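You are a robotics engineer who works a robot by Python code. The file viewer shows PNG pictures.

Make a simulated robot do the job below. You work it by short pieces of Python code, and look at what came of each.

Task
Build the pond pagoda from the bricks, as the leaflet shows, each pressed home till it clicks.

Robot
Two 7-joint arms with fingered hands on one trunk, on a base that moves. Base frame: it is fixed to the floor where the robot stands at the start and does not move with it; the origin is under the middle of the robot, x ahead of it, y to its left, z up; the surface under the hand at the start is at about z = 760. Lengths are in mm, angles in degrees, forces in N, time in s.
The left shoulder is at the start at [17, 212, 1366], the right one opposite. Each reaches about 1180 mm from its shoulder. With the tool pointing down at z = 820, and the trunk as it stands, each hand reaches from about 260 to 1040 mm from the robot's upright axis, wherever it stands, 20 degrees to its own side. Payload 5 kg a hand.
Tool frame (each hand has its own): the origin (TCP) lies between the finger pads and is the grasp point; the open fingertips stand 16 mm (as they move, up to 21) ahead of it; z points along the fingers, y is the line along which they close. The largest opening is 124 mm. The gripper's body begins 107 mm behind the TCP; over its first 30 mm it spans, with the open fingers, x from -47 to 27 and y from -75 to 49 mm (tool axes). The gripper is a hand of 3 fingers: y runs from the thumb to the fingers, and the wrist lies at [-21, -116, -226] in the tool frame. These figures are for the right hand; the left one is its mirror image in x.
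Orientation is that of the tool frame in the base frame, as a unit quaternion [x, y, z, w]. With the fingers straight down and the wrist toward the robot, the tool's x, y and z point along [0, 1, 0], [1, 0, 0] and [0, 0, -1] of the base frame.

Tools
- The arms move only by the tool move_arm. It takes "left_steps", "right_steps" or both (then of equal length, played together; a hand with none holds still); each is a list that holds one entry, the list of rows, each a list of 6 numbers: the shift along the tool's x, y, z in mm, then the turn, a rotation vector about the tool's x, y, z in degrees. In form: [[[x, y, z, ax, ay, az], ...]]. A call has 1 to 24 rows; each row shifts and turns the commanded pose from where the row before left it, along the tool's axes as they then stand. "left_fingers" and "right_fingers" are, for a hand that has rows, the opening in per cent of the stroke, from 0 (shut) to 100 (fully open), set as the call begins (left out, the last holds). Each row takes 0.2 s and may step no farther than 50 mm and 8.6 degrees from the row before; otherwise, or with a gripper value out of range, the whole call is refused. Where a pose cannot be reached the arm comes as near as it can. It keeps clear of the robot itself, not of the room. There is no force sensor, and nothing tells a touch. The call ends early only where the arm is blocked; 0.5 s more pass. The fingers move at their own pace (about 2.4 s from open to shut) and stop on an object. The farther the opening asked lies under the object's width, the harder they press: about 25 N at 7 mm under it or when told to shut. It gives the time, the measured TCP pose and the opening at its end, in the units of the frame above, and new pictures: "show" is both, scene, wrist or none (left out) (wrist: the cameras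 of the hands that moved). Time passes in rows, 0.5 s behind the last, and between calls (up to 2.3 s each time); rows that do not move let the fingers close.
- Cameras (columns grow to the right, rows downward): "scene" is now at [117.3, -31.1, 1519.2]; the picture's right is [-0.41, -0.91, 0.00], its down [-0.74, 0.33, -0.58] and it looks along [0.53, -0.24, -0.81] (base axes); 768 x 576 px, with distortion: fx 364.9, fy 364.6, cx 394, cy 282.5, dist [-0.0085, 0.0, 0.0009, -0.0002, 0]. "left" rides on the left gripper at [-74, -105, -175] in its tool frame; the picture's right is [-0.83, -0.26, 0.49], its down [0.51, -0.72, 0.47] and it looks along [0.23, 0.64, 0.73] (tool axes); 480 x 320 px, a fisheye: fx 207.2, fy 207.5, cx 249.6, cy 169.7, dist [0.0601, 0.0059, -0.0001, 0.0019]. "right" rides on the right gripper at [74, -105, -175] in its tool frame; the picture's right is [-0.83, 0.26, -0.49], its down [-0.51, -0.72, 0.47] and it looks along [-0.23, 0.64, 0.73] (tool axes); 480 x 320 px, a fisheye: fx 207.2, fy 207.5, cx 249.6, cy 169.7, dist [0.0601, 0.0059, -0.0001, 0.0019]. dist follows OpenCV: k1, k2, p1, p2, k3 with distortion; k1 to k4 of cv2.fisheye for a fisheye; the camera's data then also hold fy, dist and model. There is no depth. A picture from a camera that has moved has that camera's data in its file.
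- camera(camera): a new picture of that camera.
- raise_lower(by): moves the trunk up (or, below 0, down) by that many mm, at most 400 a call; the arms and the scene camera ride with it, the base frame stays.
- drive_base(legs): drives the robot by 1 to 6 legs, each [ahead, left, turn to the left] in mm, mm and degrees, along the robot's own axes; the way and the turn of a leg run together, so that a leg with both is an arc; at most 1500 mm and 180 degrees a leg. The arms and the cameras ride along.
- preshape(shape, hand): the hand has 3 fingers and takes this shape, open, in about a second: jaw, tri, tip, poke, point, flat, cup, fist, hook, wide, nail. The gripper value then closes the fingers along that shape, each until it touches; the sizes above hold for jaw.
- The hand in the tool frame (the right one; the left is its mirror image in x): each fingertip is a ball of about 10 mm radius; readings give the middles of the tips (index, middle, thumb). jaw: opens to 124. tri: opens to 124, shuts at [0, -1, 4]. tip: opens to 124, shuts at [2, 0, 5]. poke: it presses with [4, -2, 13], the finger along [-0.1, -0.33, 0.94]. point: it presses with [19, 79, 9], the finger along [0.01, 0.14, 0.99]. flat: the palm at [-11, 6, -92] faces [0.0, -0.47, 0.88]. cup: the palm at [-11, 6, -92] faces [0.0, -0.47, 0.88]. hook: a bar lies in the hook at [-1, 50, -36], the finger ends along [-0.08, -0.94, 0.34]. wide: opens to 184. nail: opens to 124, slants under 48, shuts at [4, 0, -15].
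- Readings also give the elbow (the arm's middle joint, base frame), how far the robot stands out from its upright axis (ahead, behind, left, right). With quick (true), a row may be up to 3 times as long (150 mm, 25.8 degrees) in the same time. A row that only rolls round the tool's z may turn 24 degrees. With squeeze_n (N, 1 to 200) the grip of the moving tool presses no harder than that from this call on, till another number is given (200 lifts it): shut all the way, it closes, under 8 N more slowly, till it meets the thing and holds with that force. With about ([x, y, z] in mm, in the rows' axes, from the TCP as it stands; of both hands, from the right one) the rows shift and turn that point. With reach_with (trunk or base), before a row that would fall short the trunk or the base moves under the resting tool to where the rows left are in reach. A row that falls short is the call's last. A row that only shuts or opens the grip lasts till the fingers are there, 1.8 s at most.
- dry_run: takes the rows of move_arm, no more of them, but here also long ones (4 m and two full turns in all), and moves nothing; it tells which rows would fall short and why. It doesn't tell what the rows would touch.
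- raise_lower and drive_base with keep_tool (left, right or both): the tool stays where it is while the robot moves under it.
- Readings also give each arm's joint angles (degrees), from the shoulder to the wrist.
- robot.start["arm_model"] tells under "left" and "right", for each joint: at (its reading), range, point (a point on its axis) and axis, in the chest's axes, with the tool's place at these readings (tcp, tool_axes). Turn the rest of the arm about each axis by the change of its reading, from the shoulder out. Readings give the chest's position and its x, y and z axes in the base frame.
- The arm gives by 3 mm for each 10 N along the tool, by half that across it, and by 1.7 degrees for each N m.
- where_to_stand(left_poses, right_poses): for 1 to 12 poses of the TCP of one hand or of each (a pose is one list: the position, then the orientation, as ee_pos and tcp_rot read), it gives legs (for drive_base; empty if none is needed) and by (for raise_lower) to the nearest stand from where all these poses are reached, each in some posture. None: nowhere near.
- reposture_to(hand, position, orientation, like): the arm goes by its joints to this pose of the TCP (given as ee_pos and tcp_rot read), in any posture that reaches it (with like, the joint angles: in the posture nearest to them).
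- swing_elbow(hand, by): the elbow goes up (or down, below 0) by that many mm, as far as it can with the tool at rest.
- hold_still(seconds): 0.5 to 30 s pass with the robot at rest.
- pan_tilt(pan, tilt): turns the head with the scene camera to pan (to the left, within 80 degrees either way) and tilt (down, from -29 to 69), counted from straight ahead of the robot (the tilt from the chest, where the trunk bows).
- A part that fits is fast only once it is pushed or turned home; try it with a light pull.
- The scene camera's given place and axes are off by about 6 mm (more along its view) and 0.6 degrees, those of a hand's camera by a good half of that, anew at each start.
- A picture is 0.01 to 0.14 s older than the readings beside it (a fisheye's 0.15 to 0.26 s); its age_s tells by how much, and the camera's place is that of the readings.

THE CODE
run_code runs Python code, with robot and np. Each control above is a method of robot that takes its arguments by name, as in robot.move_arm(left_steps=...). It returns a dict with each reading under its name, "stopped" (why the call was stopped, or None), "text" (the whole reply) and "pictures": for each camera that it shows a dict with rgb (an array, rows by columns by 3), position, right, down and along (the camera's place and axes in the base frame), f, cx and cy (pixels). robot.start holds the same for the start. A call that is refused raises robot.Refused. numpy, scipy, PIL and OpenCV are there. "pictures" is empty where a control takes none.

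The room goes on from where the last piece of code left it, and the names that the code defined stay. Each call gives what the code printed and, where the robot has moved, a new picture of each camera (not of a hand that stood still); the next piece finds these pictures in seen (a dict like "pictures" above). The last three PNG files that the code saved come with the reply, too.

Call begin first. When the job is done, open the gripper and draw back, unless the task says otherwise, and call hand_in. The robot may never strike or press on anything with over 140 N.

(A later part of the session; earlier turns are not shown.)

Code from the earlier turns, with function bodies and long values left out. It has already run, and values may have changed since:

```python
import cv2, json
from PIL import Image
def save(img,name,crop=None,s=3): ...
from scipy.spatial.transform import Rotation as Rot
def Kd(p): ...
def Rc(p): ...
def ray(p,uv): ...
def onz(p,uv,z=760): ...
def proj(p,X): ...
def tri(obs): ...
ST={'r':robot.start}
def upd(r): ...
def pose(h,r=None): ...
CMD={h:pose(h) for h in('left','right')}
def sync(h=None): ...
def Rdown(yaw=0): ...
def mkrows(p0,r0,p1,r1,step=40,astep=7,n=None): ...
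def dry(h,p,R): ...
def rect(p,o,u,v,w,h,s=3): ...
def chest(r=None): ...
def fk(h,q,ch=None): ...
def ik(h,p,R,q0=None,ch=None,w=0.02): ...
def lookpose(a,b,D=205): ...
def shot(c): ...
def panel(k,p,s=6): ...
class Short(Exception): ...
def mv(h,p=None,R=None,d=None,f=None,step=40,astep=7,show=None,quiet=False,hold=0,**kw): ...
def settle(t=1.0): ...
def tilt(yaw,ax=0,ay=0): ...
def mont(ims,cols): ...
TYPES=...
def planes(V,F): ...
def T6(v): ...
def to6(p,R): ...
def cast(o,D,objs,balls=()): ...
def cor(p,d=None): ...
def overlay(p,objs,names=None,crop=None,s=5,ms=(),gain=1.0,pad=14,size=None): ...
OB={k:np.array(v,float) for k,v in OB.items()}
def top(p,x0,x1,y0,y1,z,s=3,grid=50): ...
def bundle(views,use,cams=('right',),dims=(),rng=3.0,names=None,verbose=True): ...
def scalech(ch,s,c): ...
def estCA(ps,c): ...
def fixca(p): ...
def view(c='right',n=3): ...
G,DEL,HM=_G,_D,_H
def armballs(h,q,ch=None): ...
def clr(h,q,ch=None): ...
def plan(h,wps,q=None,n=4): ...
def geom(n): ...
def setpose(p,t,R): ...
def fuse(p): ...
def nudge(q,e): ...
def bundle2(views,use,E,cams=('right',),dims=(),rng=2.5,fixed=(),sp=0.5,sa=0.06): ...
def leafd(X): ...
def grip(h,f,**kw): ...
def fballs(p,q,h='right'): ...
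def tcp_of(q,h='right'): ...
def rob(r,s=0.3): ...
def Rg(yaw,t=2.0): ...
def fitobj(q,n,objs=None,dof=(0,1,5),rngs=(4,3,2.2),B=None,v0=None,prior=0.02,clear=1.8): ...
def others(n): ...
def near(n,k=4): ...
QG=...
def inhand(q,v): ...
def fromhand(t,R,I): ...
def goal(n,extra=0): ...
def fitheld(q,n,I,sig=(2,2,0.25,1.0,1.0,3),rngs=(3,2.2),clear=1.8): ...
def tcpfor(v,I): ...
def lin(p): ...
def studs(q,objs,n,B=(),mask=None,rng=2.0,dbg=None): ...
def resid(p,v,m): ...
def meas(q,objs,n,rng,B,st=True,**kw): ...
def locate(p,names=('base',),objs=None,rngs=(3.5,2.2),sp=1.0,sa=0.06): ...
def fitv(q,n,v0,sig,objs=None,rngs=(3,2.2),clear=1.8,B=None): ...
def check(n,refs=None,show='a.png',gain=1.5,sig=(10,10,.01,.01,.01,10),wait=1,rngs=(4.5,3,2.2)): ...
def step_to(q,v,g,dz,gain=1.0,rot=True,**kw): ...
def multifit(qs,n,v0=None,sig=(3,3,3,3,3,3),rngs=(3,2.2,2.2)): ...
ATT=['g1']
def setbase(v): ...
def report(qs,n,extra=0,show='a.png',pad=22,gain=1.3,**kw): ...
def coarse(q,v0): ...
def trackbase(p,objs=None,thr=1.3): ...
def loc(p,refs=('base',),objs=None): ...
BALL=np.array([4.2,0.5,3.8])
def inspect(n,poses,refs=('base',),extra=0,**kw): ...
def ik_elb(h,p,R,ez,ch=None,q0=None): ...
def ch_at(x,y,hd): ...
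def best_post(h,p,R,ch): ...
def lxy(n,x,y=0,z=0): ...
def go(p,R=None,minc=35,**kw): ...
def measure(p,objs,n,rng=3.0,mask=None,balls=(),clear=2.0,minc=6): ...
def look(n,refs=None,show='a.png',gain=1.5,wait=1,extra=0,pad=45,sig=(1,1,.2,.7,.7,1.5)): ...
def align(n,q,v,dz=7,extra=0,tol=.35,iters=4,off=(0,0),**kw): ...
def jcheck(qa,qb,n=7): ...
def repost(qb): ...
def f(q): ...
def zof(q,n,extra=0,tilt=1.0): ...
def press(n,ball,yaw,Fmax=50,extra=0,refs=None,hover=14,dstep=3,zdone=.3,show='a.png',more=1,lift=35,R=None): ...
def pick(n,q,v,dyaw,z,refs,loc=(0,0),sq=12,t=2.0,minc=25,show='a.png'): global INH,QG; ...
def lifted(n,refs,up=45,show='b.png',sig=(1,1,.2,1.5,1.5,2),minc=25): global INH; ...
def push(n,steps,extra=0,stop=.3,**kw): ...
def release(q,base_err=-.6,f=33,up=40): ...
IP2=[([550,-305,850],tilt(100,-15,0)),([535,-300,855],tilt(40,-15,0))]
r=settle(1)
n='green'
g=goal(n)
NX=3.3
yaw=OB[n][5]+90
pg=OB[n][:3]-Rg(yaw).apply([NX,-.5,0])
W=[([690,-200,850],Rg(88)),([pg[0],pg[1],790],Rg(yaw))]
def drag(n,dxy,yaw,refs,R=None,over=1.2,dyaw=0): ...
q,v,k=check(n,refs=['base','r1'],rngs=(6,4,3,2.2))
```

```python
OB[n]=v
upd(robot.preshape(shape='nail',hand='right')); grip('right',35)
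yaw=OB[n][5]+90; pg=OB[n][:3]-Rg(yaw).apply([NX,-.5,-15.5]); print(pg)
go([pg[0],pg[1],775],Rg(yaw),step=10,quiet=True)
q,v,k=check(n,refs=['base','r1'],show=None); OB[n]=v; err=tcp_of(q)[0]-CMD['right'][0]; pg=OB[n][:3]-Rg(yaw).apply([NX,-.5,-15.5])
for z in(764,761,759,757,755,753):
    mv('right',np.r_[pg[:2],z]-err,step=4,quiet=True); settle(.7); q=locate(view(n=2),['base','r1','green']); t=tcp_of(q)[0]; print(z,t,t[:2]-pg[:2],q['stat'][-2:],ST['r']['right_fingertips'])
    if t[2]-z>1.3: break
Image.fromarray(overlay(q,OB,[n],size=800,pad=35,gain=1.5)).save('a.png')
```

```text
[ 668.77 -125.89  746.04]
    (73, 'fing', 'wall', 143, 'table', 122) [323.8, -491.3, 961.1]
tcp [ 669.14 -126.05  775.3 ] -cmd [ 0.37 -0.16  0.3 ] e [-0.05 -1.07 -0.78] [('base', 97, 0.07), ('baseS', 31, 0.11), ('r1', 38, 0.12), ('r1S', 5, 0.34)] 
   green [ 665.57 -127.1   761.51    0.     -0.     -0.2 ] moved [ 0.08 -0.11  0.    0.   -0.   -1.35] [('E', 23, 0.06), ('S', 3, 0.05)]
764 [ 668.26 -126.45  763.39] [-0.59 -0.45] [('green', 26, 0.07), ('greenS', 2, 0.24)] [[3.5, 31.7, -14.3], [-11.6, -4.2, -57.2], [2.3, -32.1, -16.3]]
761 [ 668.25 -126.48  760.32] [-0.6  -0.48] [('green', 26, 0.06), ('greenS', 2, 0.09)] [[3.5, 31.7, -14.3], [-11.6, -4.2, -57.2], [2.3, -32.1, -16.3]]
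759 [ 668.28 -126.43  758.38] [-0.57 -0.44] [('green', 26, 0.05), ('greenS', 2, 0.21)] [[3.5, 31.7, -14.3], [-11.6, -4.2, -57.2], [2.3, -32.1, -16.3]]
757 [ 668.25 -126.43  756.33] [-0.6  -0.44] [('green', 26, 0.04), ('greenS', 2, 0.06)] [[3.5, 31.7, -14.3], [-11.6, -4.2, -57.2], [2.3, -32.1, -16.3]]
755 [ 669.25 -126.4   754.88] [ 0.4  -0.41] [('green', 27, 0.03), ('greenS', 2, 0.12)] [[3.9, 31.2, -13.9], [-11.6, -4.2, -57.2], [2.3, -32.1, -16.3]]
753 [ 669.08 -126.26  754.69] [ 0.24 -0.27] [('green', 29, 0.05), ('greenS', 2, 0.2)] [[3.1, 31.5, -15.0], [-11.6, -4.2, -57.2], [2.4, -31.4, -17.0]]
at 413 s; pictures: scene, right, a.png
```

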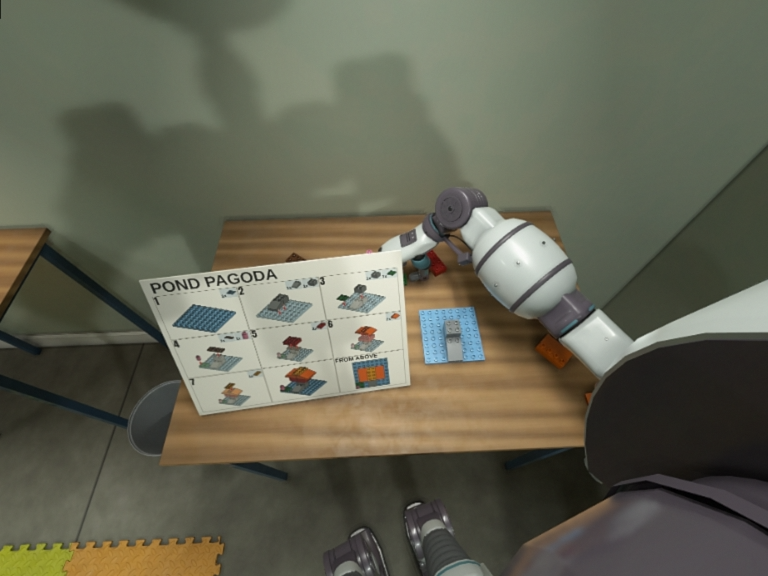

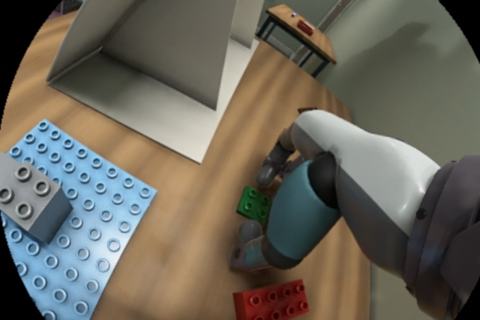

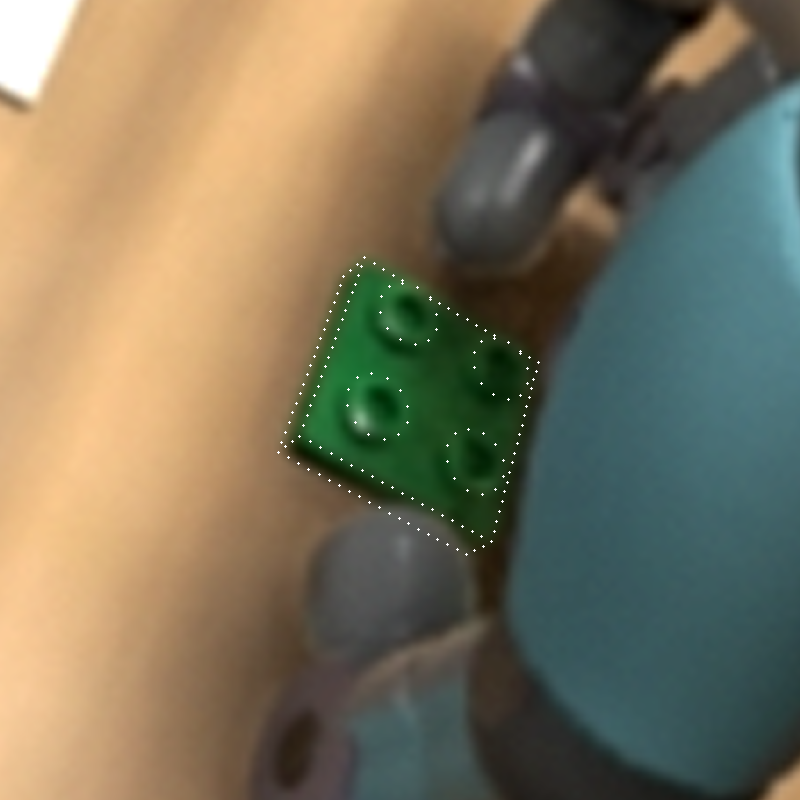

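```python
mv('right',d=[0,0,1.2],quiet=True)
r=grip('right',0,squeeze_n=5); r=settle(1.5); print(r['right_width'],r['right_fingertips'])
q,v,k=check(n,refs=['base','r1'],sig=(3,3,.5,3,3,3),wait=0); INH=inhand(q,v); print(INH[0])
q,v=lifted(n,['base','r1'],up=32,sig=(2,2,.5,5,5,4)); print(ST['r']['right_fingertips'])
```

```text
25.1 [[5.1, 21.5, -13.5], [-12.4, -3.7, -68.9], [3.8, -25.1, -16.9]]
tcp [ 669.2  -126.6   754.67] -cmd [ 0.72 -0.78  0.77] e [ 0.1  -1.01 -1.24] [('base', 107, 0.04), ('baseS', 28, 0.14), ('r1', 50, 0.13), ('r1S', 5, 0.27)] 
   green [ 665.34 -127.74  761.47   -0.12   -0.46    1.43] moved [-0.23 -0.65 -0.04 -0.12 -0.46  1.63] [('E', 22, 0.02), ('S', 1, 0.02)]
[ 3.91 -0.87 -6.81]
    (75, 'fing', 'wall', 143, 'table', 124) [325.2, -491.8, 965.2]
slip [ 0.98  0.21  0.06  2.45  1.57 -3.93] pose [ 666.61 -126.65  791.23    2.37    1.15   -2.54] [('E', 10, 0.27), ('S', 1, 0.06)] 24.9
[[5.1, 21.5, -13.5], [-12.4, -3.7, -68.9], [2.2, -24.1, -16.8]]
at 418 s; pictures: scene, right, a.png, b.png
```

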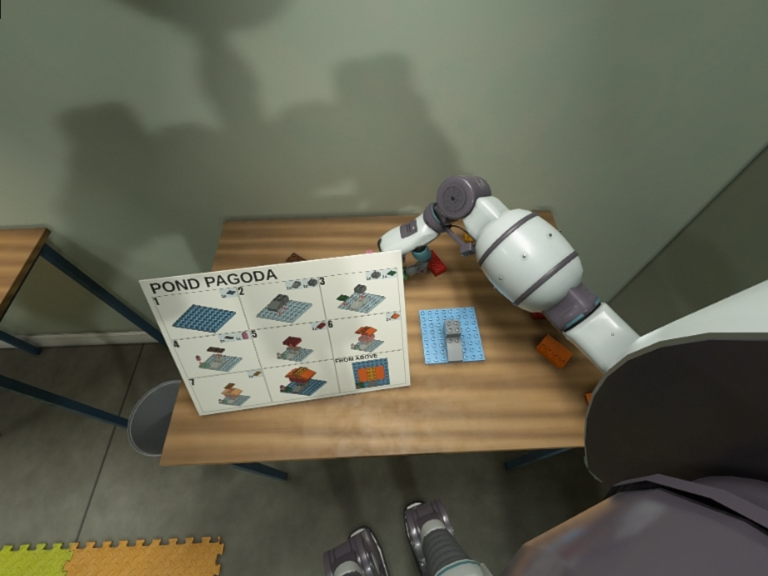

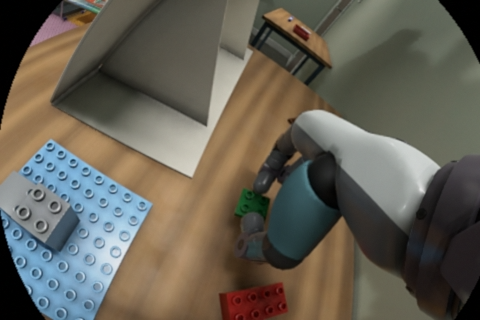

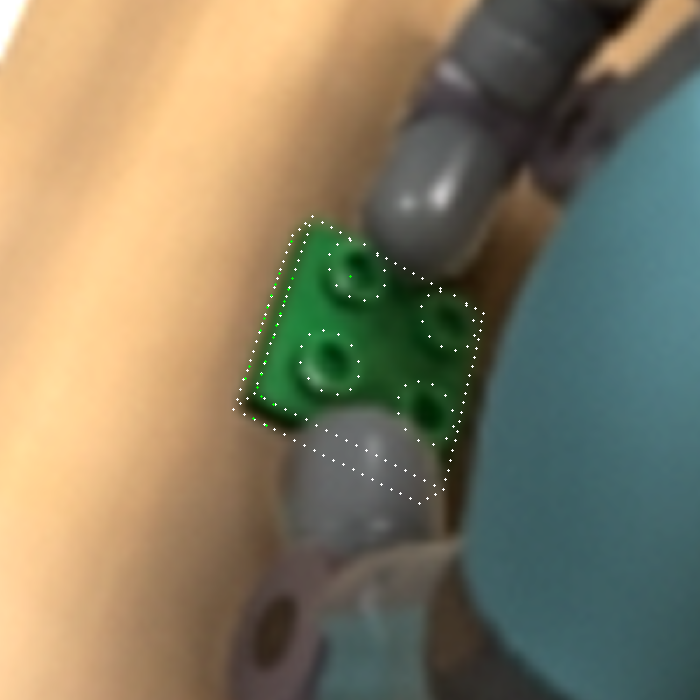

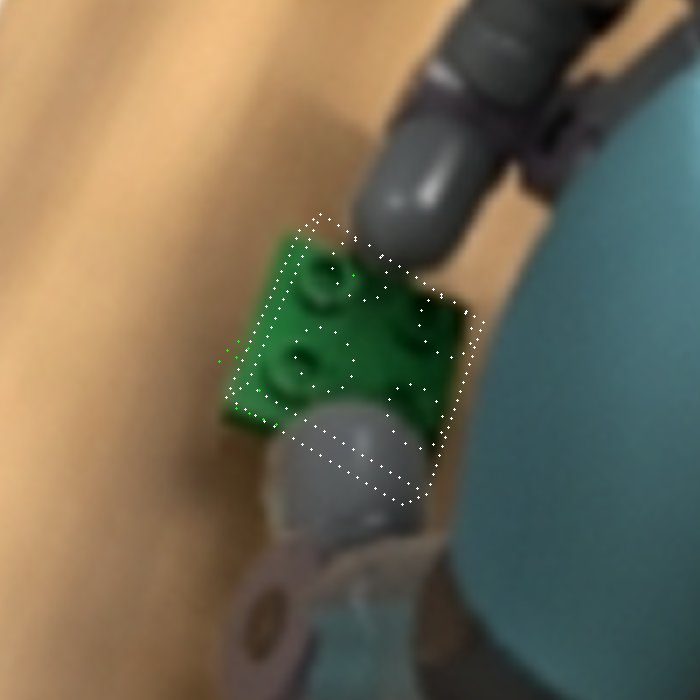

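```python
INH0=INH
def pivot(I,ang,c):
    Ry=Rot.from_euler('y',ang,degrees=True); c=np.array(c,float); return c+Ry.apply(I[0]-c),Ry*I[1]
def scan(q,n,I,c,angs):
    t,R=tcp_of(q); out=[]
    for a in angs:
        v0=fromhand(t,R,pivot(I,a,c)); v,ms,st=fitv(q,n,v0,(1.5,1.5,1,4,4,3),rngs=(3,2.2)); J=inhand(q,v)
        sc=sum((m['w'].repeat(2 if 'si' in m else 1)*np.exp(-(resid(q,v,m)/.25)**2)).sum()*(2 if 'si' in m else 1) for m in ms)
        rv=np.degrees((J[1]*I[1].inv()).as_rotvec()); cc=J[0]+(J[1]*I[1].inv()).apply(np.array(c)-I[0])
        print(a,'score',round(sc,1),st,'rot',rv,'pivot moved',cc-c); out.append((sc,v,ms))
    return max(out,key=lambda z:z[0])
PC=[4,-.9,-12.5]
sc,v,ms=scan(q,n,INH0,PC,(-40,-30,-20,-10,0,10,20))
Image.fromarray(overlay(q,{**OB,n:v},[n],size=700,pad=25,ms=ms,gain=1.6)).save('a.png')
s=view('scene'); c=proj(s,v[:3])[0].astype(int); save(s['rgb'],'b.png',(c[0]-40,c[1]-40,c[0]+40,c[1]+30),10)
```

```text
-40 score 5.0 [('E', 12, 0.12), ('S', 1, 0.63)] rot [  1.39 -38.     1.41] pivot moved [1.97 0.41 0.28]
-30 score 5.1 [('E', 10, 0.08), ('S', 2, 0.68)] rot [  0.43 -28.17   0.9 ] pivot moved [ 1.3  -0.33  0.27]
-20 score 8.1 [('E', 13, 0.14), ('S', 2, 0.15)] rot [ -1.75 -17.69  -0.38] pivot moved [ 0.86 -0.89  0.11]
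-10 score 4.9 [('E', 16, 0.04)] rot [  1.74 -10.5    1.67] pivot moved [ 1.07  1.21 -0.07]
0 score 4.5 [('E', 8, 0.32), ('S', 1, 0.05)] rot [-2.03  1.62  1.96] pivot moved [-1.3   0.02 -0.39]
10 score 3.9 [('E', 12, 0.17)] rot [-1.54  9.45  0.28] pivot moved [ 0.15 -0.34  0.11]
20 score 11.1 [('E', 25, 0.1), ('S', 1, 0.04)] rot [-4.98 17.44 -0.98] pivot moved [ 0.8  -0.48 -0.09]
at 418 s; pictures: a.png, b.png
```

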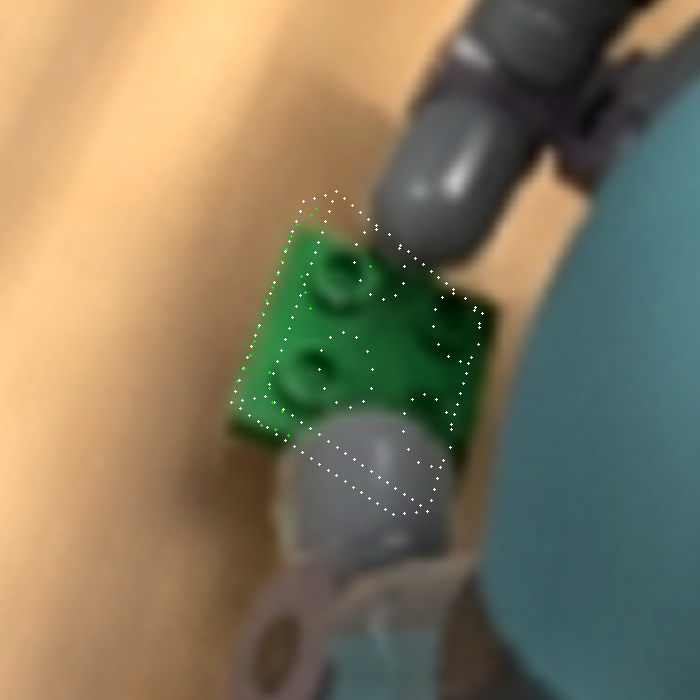

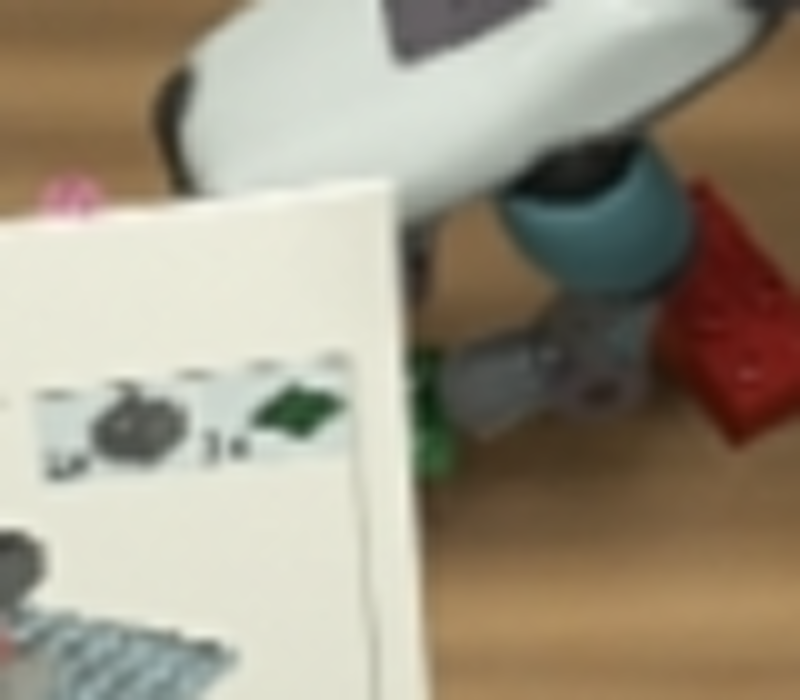

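```python
from scipy.optimize import minimize
def colprob(q,n):
    im=q['rgb'].astype(float); r,g,b=im[...,0],im[...,1],im[...,2]; s=r+g+b+15
    if n=='green': x=((g-np.maximum(r,b))/s-.045)/.04
    elif n in('r1','r2'): x=((r-g-b*.5)/s-.17)/.06
    elif n in('o1','o2'): x=((r-1.3*g-.7*b)/s-.0)/.05
    elif n=='yel': x=((g-1.6*b)/s-.1)/.05
    elif n=='pink': x=((.5*r+.8*b-1.3*g)/s-.035)/.025
    return np.clip(x,-1,1)
def tipballs(q,r=9.8):
    t,R=tcp_of(q); return [(t+R.apply(c),r) for c in np.array(q['r']['right_fingertips']) if c[2]>-40]
def silfit(q,n,v0,sig,P=None,pad=12,B=None):
    P=colprob(q,n) if P is None else P; V,F,st=geom(n); th=np.linspace(0,2*np.pi,10,endpoint=False); ss=4
    X=np.concatenate([np.linspace(V[a],V[b],4) for f in F for a,b in zip(f,f[1:]+f[:1])]); ring=np.c_[np.cos(th),np.sin(th),0*th]*G['sr']
    SX=np.array([np.r_[c+ring,c+ring+[0,0,G['sh']]] for c in st]); t,R=T6(v0); uv=proj(q,R.apply(X)+t)
    x0,y0=np.maximum(np.floor(uv.min(0)).astype(int)-pad,0); x1,y1=np.ceil(uv.max(0)).astype(int)+pad; y1=min(y1,320)
    Pm=P[y0:y1,x0:x1].copy(); gx,gy=np.meshgrid(np.arange(x0,x1),np.arange(y0,y1))
    lab=cast(np.array(q['position']),ray(q,np.c_[gx.ravel(),gy.ravel()]),{},fballs(q,q) if B is None else B)[1].reshape(gx.shape)
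    occ=(lab==-9)|HM['right'][y0:y1,x0:x1]; Pm[occ]=np.maximum(Pm[occ],0)
    Pm=cv2.resize(Pm.astype(np.float32),None,fx=ss,fy=ss,interpolation=cv2.INTER_LINEAR); sig=np.array(sig,float)
    def cost(z):
        t,R=T6(v0+z*sig); m=np.zeros(Pm.shape,np.uint8)
        U=((proj(q,R.apply(np.r_[X,SX.reshape(-1,3)])+t)-[x0,y0]+.5)*ss-.5)*16
        for Z in [U[:len(X)]]+list(U[len(X):].reshape(len(st),-1,2)): cv2.fillConvexPoly(m,cv2.convexHull(np.round(Z).astype(np.int32)),255,cv2.LINE_AA,4)
        return -(Pm*m).sum()/255/ss**2/6+.5*(z**2).sum()
    s=minimize(cost,np.zeros(6),method='Nelder-Mead',options=dict(initial_simplex=np.r_[np.zeros((1,6)),np.eye(6)*.6],maxfev=500,xatol=.02,fatol=.02))
    return v0+s.x*sig,s.fun
def relrep(q,v,I,c):
    J=inhand(q,v); D=J[1]*I[1].inv(); return np.degrees(D.as_rotvec()),J[0]+D.apply(np.array(c)-I[0])-c
t,R=tcp_of(q); out=[]
for a in(-35,-20,0):
    v1,c1=silfit(q,n,fromhand(t,R,pivot(INH0,a,PC)),(2.5,2.5,1.5,8,8,5)); v2,ms,st=fitv(q,n,v1,(1,1,1,4,4,3),rngs=(2.2,2)); print(a,round(c1,1),relrep(q,v1,INH0,PC),relrep(q,v2,INH0,PC),st); out.append((c1,v1,v2,ms))
c1,v1,v2,ms=min(out,key=lambda z:z[0])
Image.fromarray(np.hstack([overlay(q,{**OB,n:v1},[n],size=600,pad=20,gain=1.6),overlay(q,{**OB,n:v2},[n],size=600,pad=20,ms=ms,gain=1.6)])).save('a.png')
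```

```text
-35 -111.1 (array([  1.51, -33.37,   0.18]), array([ 1.48,  1.46, -0.  ])) (array([ -1.65, -32.09,  -0.57]), array([1.67, 0.65, 0.19])) [('E', 12, 0.07), ('S', 1, 1.17)]
-20 -111.2 (array([  2.82, -22.35,   0.47]), array([0.96, 0.61, 0.26])) (array([ -0.04, -20.66,  -0.28]), array([ 0.89, -0.46,  0.58])) [('E', 13, 0.08), ('S', 2, 0.4)]
0 -109.9 (array([ 1.21, -6.05, -0.14]), array([ 0.11, -0.71,  0.2 ])) (array([ 0.08, -9.89, -2.02]), array([ 1.14, -1.09,  0.6 ])) [('E', 9, 0.05), ('S', 1, 0.03)]
at 418 s; pictures: a.png
```

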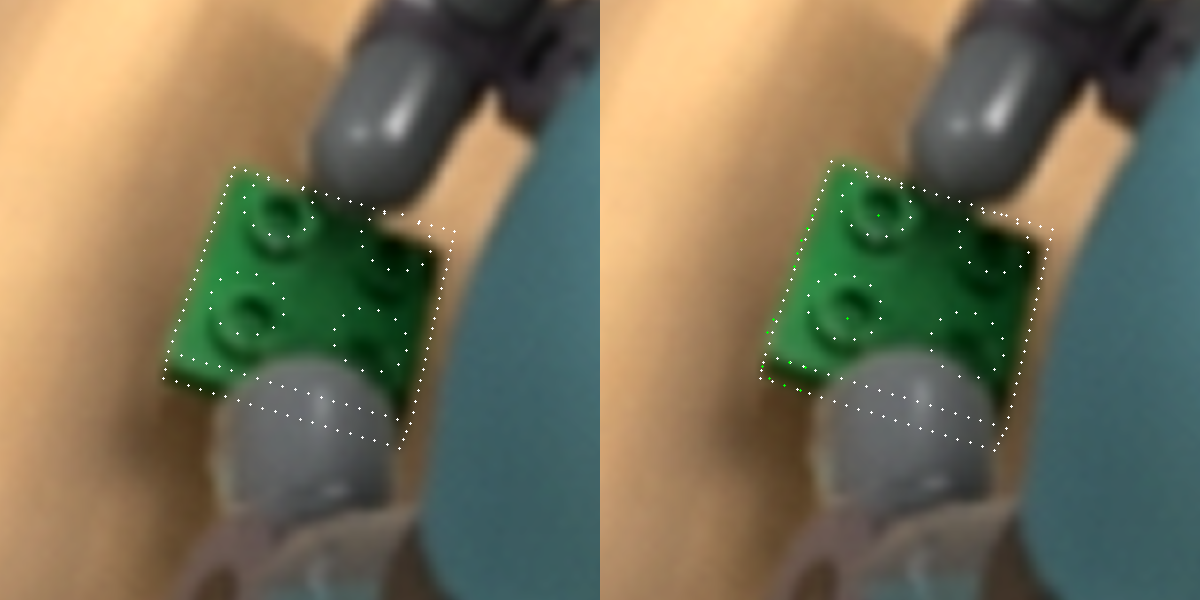

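```python
def silfit(q,n,v0,sig,P=None,pad=12):
    if P is None:
        P=colprob(q,n); im=q['rgb'].astype(float); r,g,b=im[...,0],im[...,1],im[...,2]; s=r+g+b+15
        bg=np.maximum(np.clip(((r-b)/s-.05)/.04,0,1),np.clip(((b-r)/s-.12)/.04,0,1)*(b>g*1.1)); P=np.where(P>0,P,P*bg)
    V,F,st=geom(n); th=np.linspace(0,2*np.pi,10,endpoint=False); ss=4
    X=np.concatenate([np.linspace(V[a],V[b],4) for f in F for a,b in zip(f,f[1:]+f[:1])]); ring=np.c_[np.cos(th),np.sin(th),0*th]*G['sr']
    SX=np.array([np.r_[c+ring,c+ring+[0,0,G['sh']]] for c in st]); t,R=T6(v0); uv=proj(q,R.apply(X)+t)
    x0,y0=np.maximum(np.floor(uv.min(0)).astype(int)-pad,0); x1,y1=np.ceil(uv.max(0)).astype(int)+pad; y1=min(y1,320)
    Pm=P[y0:y1,x0:x1].copy(); gx,gy=np.meshgrid(np.arange(x0,x1),np.arange(y0,y1))
    lab=cast(np.array(q['position']),ray(q,np.c_[gx.ravel(),gy.ravel()]),{},tipballs(q))[1].reshape(gx.shape); Pm[lab==-9]=0
    Pm=cv2.resize(Pm.astype(np.float32),None,fx=ss,fy=ss,interpolation=cv2.INTER_LINEAR); sig=np.array(sig,float)
    def cost(z):
        t,R=T6(v0+z*sig); m=np.zeros(Pm.shape,np.uint8)
        U=((proj(q,R.apply(np.r_[X,SX.reshape(-1,3)])+t)-[x0,y0]+.5)*ss-.5)*16
        for Z in [U[:len(X)]]+list(U[len(X):].reshape(len(st),-1,2)): cv2.fillConvexPoly(m,cv2.convexHull(np.round(Z).astype(np.int32)),255,cv2.LINE_AA,4)
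        return -(Pm*m).sum()/255/ss**2/3+.5*(z**2).sum()
    s=minimize(cost,np.zeros(6),method='Nelder-Mead',options=dict(initial_simplex=np.r_[np.zeros((1,6)),np.eye(6)*.6],maxfev=600,xatol=.02,fatol=.02))
    return v0+s.x*sig,s.fun
out=[]; HM0=HM['right']; 
for a in(-25,-10,0):
    v1,c1=silfit(q,n,fromhand(t,R,pivot(INH0,a,PC)),(2.5,2.5,2.5,8,8,5))
    HM['right']=None; v2,ms,st=fitv(q,n,v1,(1,1,2,4,4,3),rngs=(2.2,2),B=tipballs(q,10.5)); HM['right']=HM0
    print(a,round(c1,1),relrep(q,v1,INH0,PC),relrep(q,v2,INH0,PC),st); out.append((c1,v1,v2,ms))
c1,v1,v2,ms=min(out,key=lambda z:z[0])
Image.fromarray(np.hstack([overlay(q,{**OB,n:v1},[n],size=600,pad=20,gain=1.6),overlay(q,{**OB,n:v2},[n],size=600,pad=20,ms=ms,gain=1.6)])).save('a.png')
```

```text
-25 -205.2 (array([  4.93, -12.52,   2.79]), array([-0.16,  1.05,  3.72])) (array([ -0.38, -13.09,  -1.2 ]), array([0.1 , 0.02, 2.32])) [('E', 31, 0.08), ('S', 2, 0.09)]
-10 -207.6 (array([ 3.06, -6.64,  1.32]), array([-0.68,  0.87,  3.81])) (array([  0.01, -13.49,  -1.87]), array([0.08, 0.32, 2.35])) [('E', 16, 0.05), ('S', 1, 0.07)]
0 -207.5 (array([ 0.95, -2.25,  0.1 ]), array([-1.04,  0.71,  3.98])) (array([-1.67, -9.46, -2.65]), array([-0.23,  0.31,  2.41])) [('E', 14, 0.06), ('S', 1, 0.34)]
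at 418 s; pictures: a.png
```

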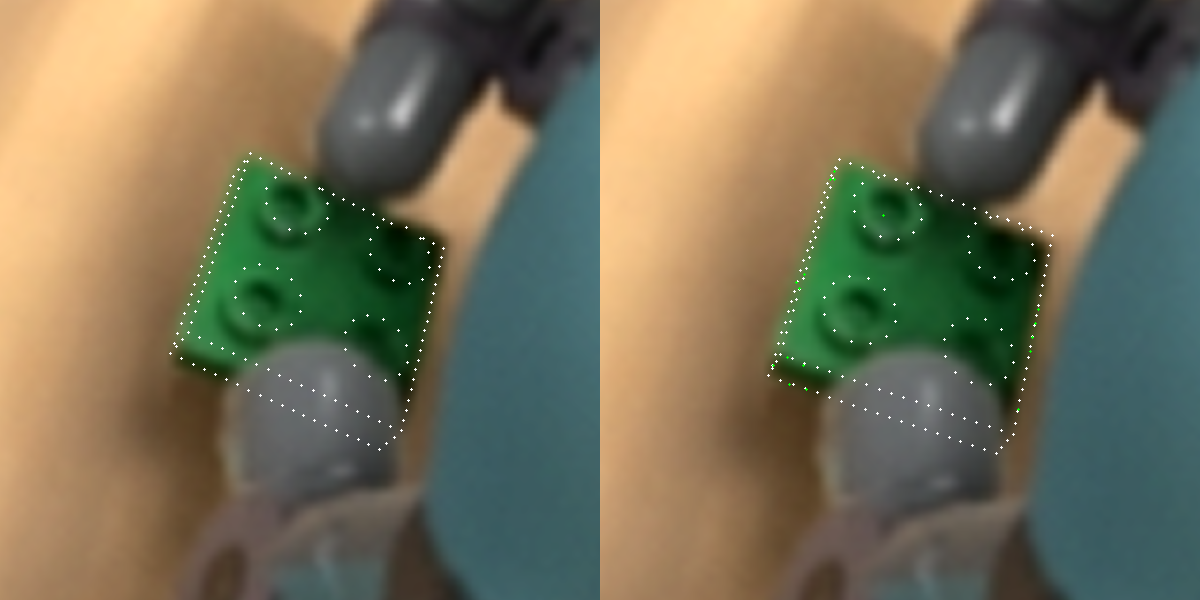

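```python
def crop(p,box=(225,175,285,235),s=8,g=1.6):
    x0,y0,x1,y1=box; return cv2.resize(np.clip(p['rgb'][y0:y1,x0:x1]*g,0,255).astype(np.uint8),None,fx=s,fy=s,interpolation=cv2.INTER_CUBIC)
ims=[crop(QG if False else q)]
settle(4); p=view(); ims.append(crop(p)); print(p['r']['right_width'],p['r']['right_fingertips'])
mv('right',d=[0,0,-26],step=6,quiet=True); settle(.5); p=view(); ims.append(crop(p)); print(tcp_of(locate(p,['base','r1']))[0])
for i in range(3):
    mv('right',d=[0,0,-2],step=6,quiet=True); settle(.5); p=view(); ims.append(crop(p)); qq=locate(p,['base','r1']); print(tcp_of(qq)[0],p['r']['right_width'],p['r']['right_fingertips'])
Image.fromarray(mont(ims,3)).save('a.png')
q,v,k=check(n,refs=['base','r1'],sig=(3,3,.3,2,2,3),wait=0,show='b.png'); print(inhand(q,v)[0],INH0[0])
```

```text
24.9 [[5.1, 21.5, -13.5], [-12.4, -3.7, -68.9], [2.2, -24.1, -16.8]]
[ 668.31 -126.84  759.64]
[ 668.47 -126.91  757.61] 25.5 [[4.8, 22.2, -14.4], [-12.5, -4.4, -69.0], [2.9, -23.6, -16.7]]
[ 668.56 -127.14  756.57] 25.5 [[4.8, 22.2, -14.4], [-12.5, -4.4, -69.0], [2.6, -24.2, -16.8]]
[ 668.58 -127.25  756.  ] 25.7 [[4.8, 22.2, -14.4], [-12.5, -4.4, -69.0], [2.6, -24.2, -16.8]]
tcp [ 668.58 -127.25  755.99] -cmd [ 0.1  -1.42  2.09] e [0.63 0.52 0.27] [('base', 107, 0.03), ('baseS', 28, 0.14), ('r1', 50, 0.15), ('r1S', 5, 0.28)] 
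   green [ 664.59 -128.41  761.47   -0.69   -0.35    1.78] moved [-0.98 -1.31 -0.04 -0.69 -0.35  1.98] [('E', 22, 0.05), ('S', 1, 0.16)]
[ 4.02 -0.94 -5.5 ] [ 3.91 -0.87 -6.81]
at 427 s; pictures: scene, right, a.png, b.png
```

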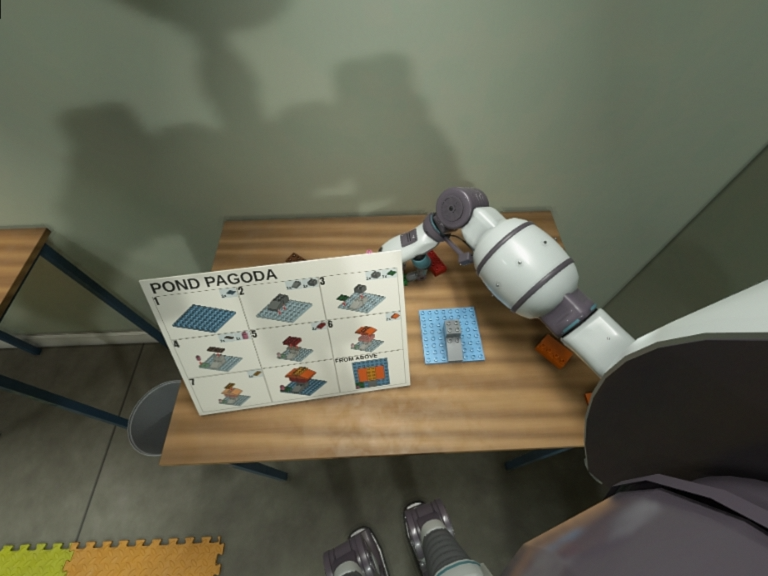

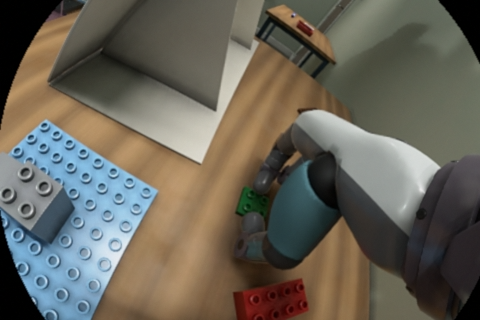

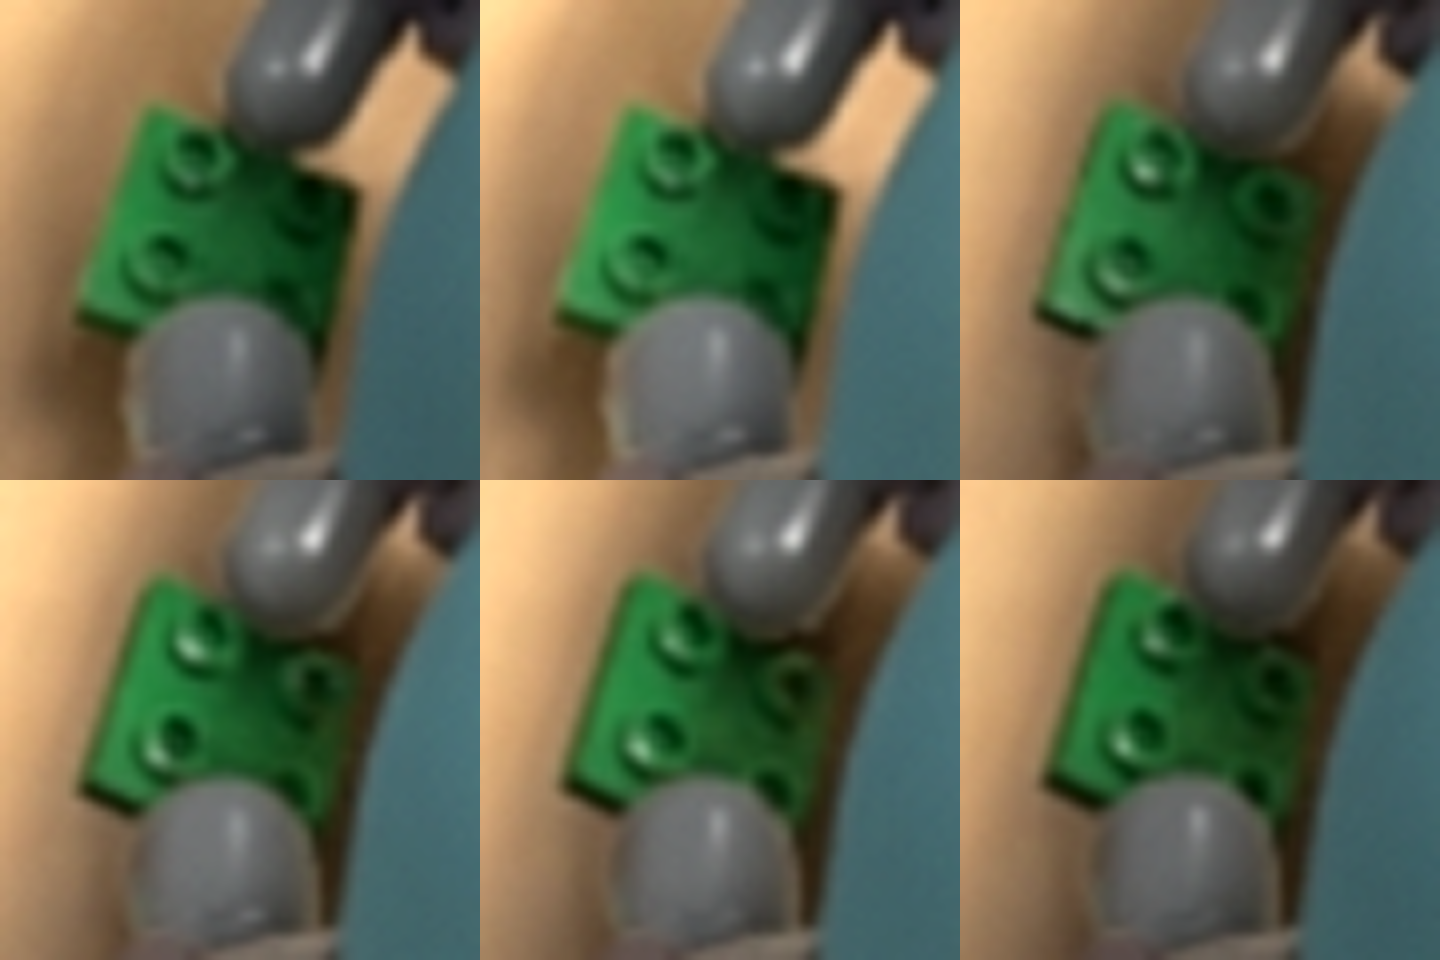

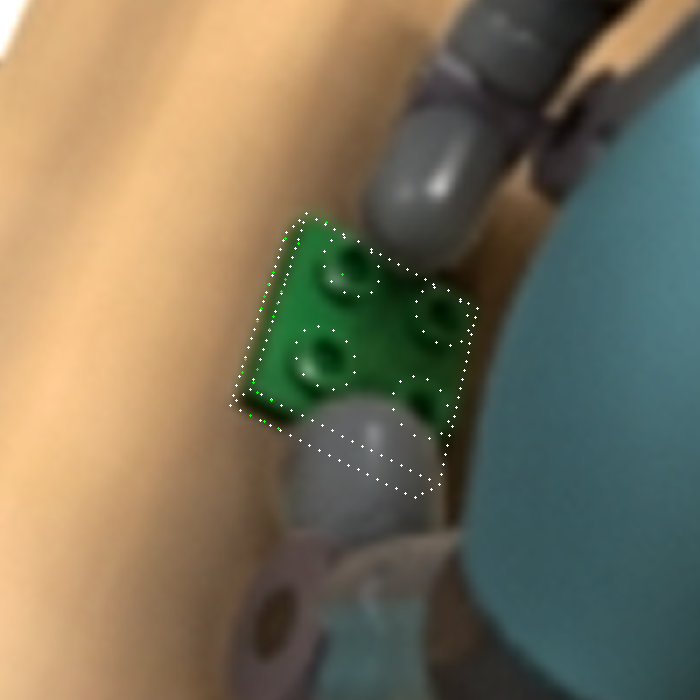

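```python
INH=inhand(q,v); INHL=(INH[0]+[0,0,1.2],INH[1])
def heldfit(q,n,I,c,angs=(-14,0),sig=(.7,.7,1,5,5,2.5),show='a.png',rng=(2.4,2)):
    t,R=tcp_of(q); out=[]; HM0=HM['right']; HM['right']=None
    try:
        for a in angs:
            v,ms,st=fitv(q,n,fromhand(t,R,pivot(I,a,c)),sig,rngs=rng,B=tipballs(q,10.5)+[b for b in fballs(q,q)[-8:]])
            sc=sum((m['w'].repeat(2 if 'si' in m else 1)*np.exp(-(resid(q,v,m)/.25)**2)).sum()*(2 if 'si' in m else 1) for m in ms)
            print('  ',a,'score',round(sc,1),st,relrep(q,v,I,c)); out.append((sc,v,ms))
    finally: HM['right']=HM0
    sc,v,ms=max(out,key=lambda z:z[0])
    if show: Image.fromarray(overlay(q,{**OB,n:v},[n],size=800,pad=30,ms=ms,gain=1.6)).save(show)
    return v
mv('right',d=[0,0,40],step=8,quiet=True); settle(.5); p=view(); q=locate(p,['base','r1']); PC=[4,-.9,-11]
v=heldfit(q,n,INHL,PC,show='b.png')
t,R=tcpfor(goal(n,-90),INHL); print(t,R.as_euler('xyz',degrees=True))
W=[([665,-250,825],Rg(75)),([520,-275,830],Rg(15)),([t[0],t[1]-25,822],R),(t+[0,0,25],R)]
plan('right',W)
```

```text
-14 score 12.3 [('E', 29, 0.1), ('S', 1, 0.1)] (array([ -0.06, -13.54,  -0.19]), array([ 0.5 , -0.05,  0.22]))
   0 score 7.7 [('E', 19, 0.04), ('S', 1, 0.24)] (array([-3.39, -5.84, -0.79]), array([ 0.24, -0.62, -0.4 ]))
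[ 468.41 -189.05  763.62] [177.49  -0.58  90.73]
[ 665. -250.  825.] q [  6.  37.   2. 108.  67. -74. -47.] e 0.0 elb [ 259. -568.  986.] end (151, 'hand', 'wall', 179, 'table', 146) worst (90, 'fing')
[ 520. -275.  830.] q [-18.   5.  16. 137.  15. -71.  -3.] e 0.0 elb [ -13. -408.  932.] end (121, 'hand', 'wall', 282, 'table', 166) worst (119, 'hand')
[ 468.41 -214.05  822.  ] q [-23. -12.   8. 141.  -9. -67.   5.] e 0.0 elb [ -89. -281.  954.] end (65, 'hand', 'wall', 333, 'table', 190) worst (65, 'hand')
[ 468.41 -189.05  788.62] q [-23. -14.   5. 136. -12. -62.   6.] e 0.0 elb [ -94. -263.  958.] end (35, 'hand', 'wall', 333, 'table', 166) worst (35, 'hand')
at 429 s; pictures: scene, right, b.png
```

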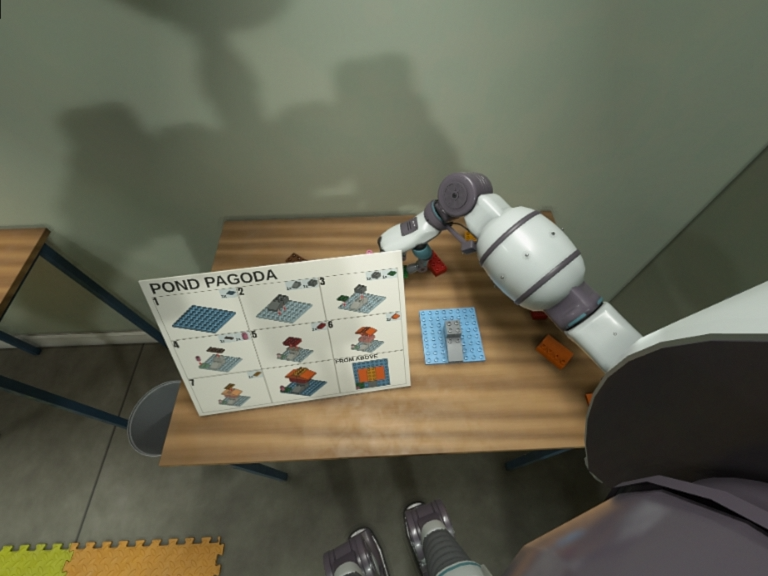

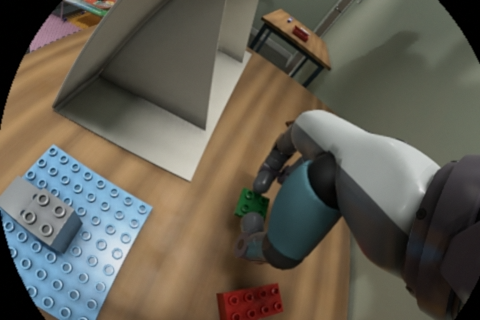

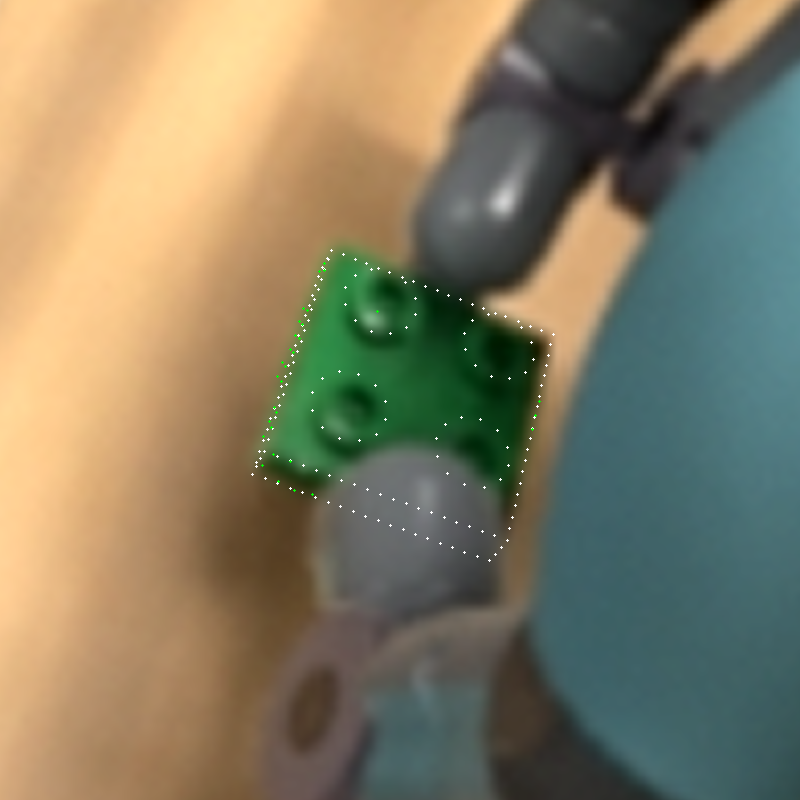

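```python
W=[([665,-250,835],Rg(75)),([520,-275,838],Rg(15)),([t[0],t[1]-12,836],R),(t+[0,0,20],R)]
for w in W: go(*w,step=20,astep=6,minc=15)
settle(1); p=view(); tt,RR=tcp_of(cor(fuse(p))); objs={**OB,n:fromhand(tt,RR,INHL)}; trackbase(p,objs,thr=2.2); q=locate(p,['base']+ATT,{**OB,n:objs[n]}); print(q['e'],q['stat'])
v=heldfit(q,n,INHL,PC,angs=(-14,-8)); print('level pose off goal',fromhand(*tcp_of(q),INHL)-goal(n,-90),'actual',v-goal(n,-90))
```

```text
right at [ 664.  -249.9  835.7] err [-1.   0.1  0.7] aerr [-0.03  0.04 -0.29] w 25.4 j [5.8, 38.5, 2.3, 109.4, 66.9, -74.1, -45.5]
    (148, 'hand', 'wall', 179, 'table', 151) [263.3, -573.7, 991.3]
right at [ 521.8 -274.   840.2] err [1.8 1.  2.2] aerr [-0.28  0.17 -0.3 ] w 25.4 j [-19.9, 13.1, 12.3, 138.1, 13.7, -70.7, 6.8]
    (120, 'hand', 'wall', 280, 'table', 170) [6.5, -473.7, 947.4]
right at [ 467.3 -199.6  837.7] err [-1.11  1.45  1.7 ] aerr [-0.11  0.24 -0.4 ] w 25.4 j [-21.7, 12.5, -6.5, 142.1, -13.5, -75.4, 33.4]
    (51, 'fing', 'wall', 334, 'table', 178) [-15.6, -463.3, 951.2]
right at [ 467.2 -188.9  785.7] err [-1.21  0.15  2.08] aerr [-0.03  0.32 -0.23] w 25.4 j [-22.4, 11.5, -8.0, 135.9, -16.2, -68.9, 35.5]
    (36, 'hand', 'wall', 334, 'table', 146) [-24.4, -454.2, 947.5]
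   PLATE NOT FOUND WELL (np.int64(4), 4) [-0.82 -0.   -0.05 -0.    0.   -0.02]
[ 0.38  0.05  0.31 -0.   -0.01  0.  ] [('base', 31, 0.03), ('baseS', 4, 0.1)]
   -14 score 6.8 [('E', 5, 0.11), ('S', 1, 0.0)] (array([  0.  , -11.28,   0.27]), array([0.12, 0.22, 0.15]))
   -8 score 7.1 [('E', 6, 0.1), ('S', 1, 0.01)] (array([-0.45, -9.5 , -0.61]), array([ 0.15, -0.02, -0.11]))
level pose off goal [-1.01 -0.32 22.62 -0.32 -0.03 -0.29] actual [-0.97 -1.28 22.82 -0.05 -9.56 -0.07]
at 437 s; pictures: scene, right, a.png
```

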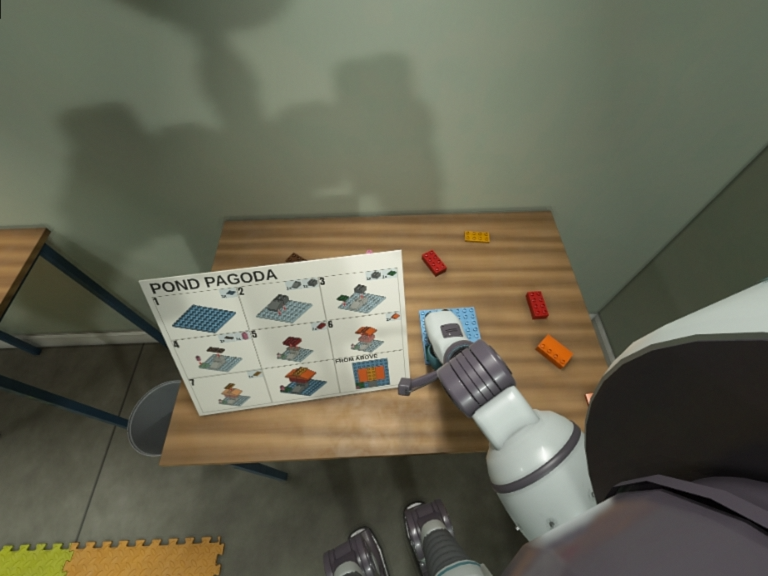

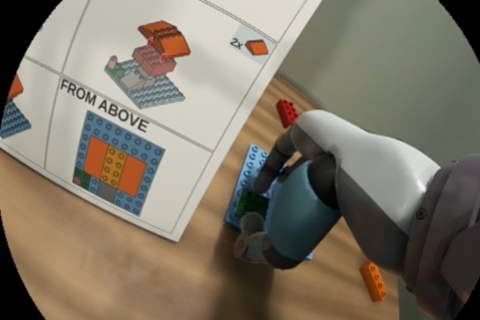

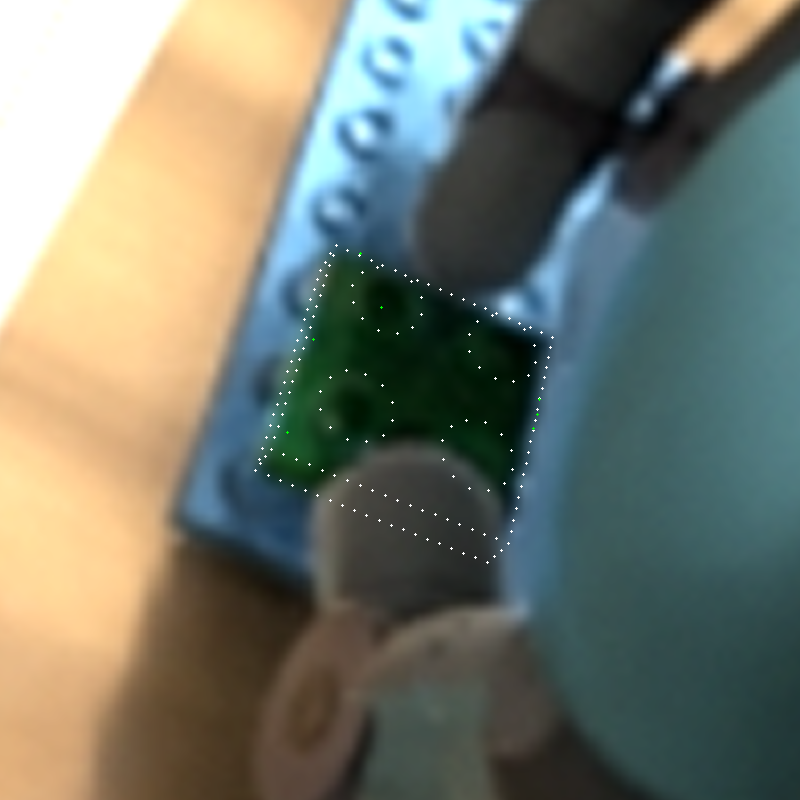

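```python
def look2(n,I,c,extra,angs=(-10,),show='a.png',wait=.8,refs=None):
    settle(wait); p=view(); tt,RR=tcp_of(cor(fuse(p))); q=locate(p,refs or ['base']+ATT,{**OB,n:fromhand(tt,RR,I)}); t,R=tcp_of(q)
    v=heldfit(q,n,I,c,angs=angs,show=show); vl=fromhand(t,R,I); g=goal(n,extra)
    print('tcp-cmd',t-CMD['right'][0],'e',q['e'][:3],q['stat'],'\n   LEVEL OFF',(vl-g)[[0,1,2,5]],'ACTUAL',v-g,'w',p['r']['right_width'])
    return q,vl,v
g=goal(n,-90); g[1]+=.4
step_to(q,fromhand(*tcp_of(q),INHL),g,10,rot=False); q,vl,v=look2(n,INHL,PC,-90)
step_to(q,vl,vl+(g+[0,0,7.5,0,0,0]-vl)*[.7,.7,1,0,0,.7],0,rot=False); q,vl,v=look2(n,INHL,PC,-90)
```

```text
-10 score 4.0 [('S', 1, 0.0)] (array([-0.18, -9.77, -0.01]), array([-0.08, -0.07,  0.02]))
tcp-cmd [1.36 0.17 1.92] e [ 0.24 -0.45  0.1 ] [('base', 27, 0.07), ('baseS', 2, 0.18)] 
   LEVEL OFF [2.4  0.89 9.3  0.17] ACTUAL [ 2.37 -0.34  9.36 -0.23 -9.71 -0.21] w 25.4
   -10 score 4.3 [('S', 2, 0.04)] (array([-3.2 , -6.18,  0.88]), array([-1.18, -0.93,  0.06]))
tcp-cmd [0.74 0.67 1.76] e [ 0.23 -1.29  0.3 ] [('base', 25, 0.07), ('baseS', 2, 0.13)] 
   LEVEL OFF [0.09 1.05 7.34 0.16] ACTUAL [-0.43 -0.86  7.28  2.88 -6.16 -1.16] w 24.3
at 440 s; pictures: scene, right, a.png
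```

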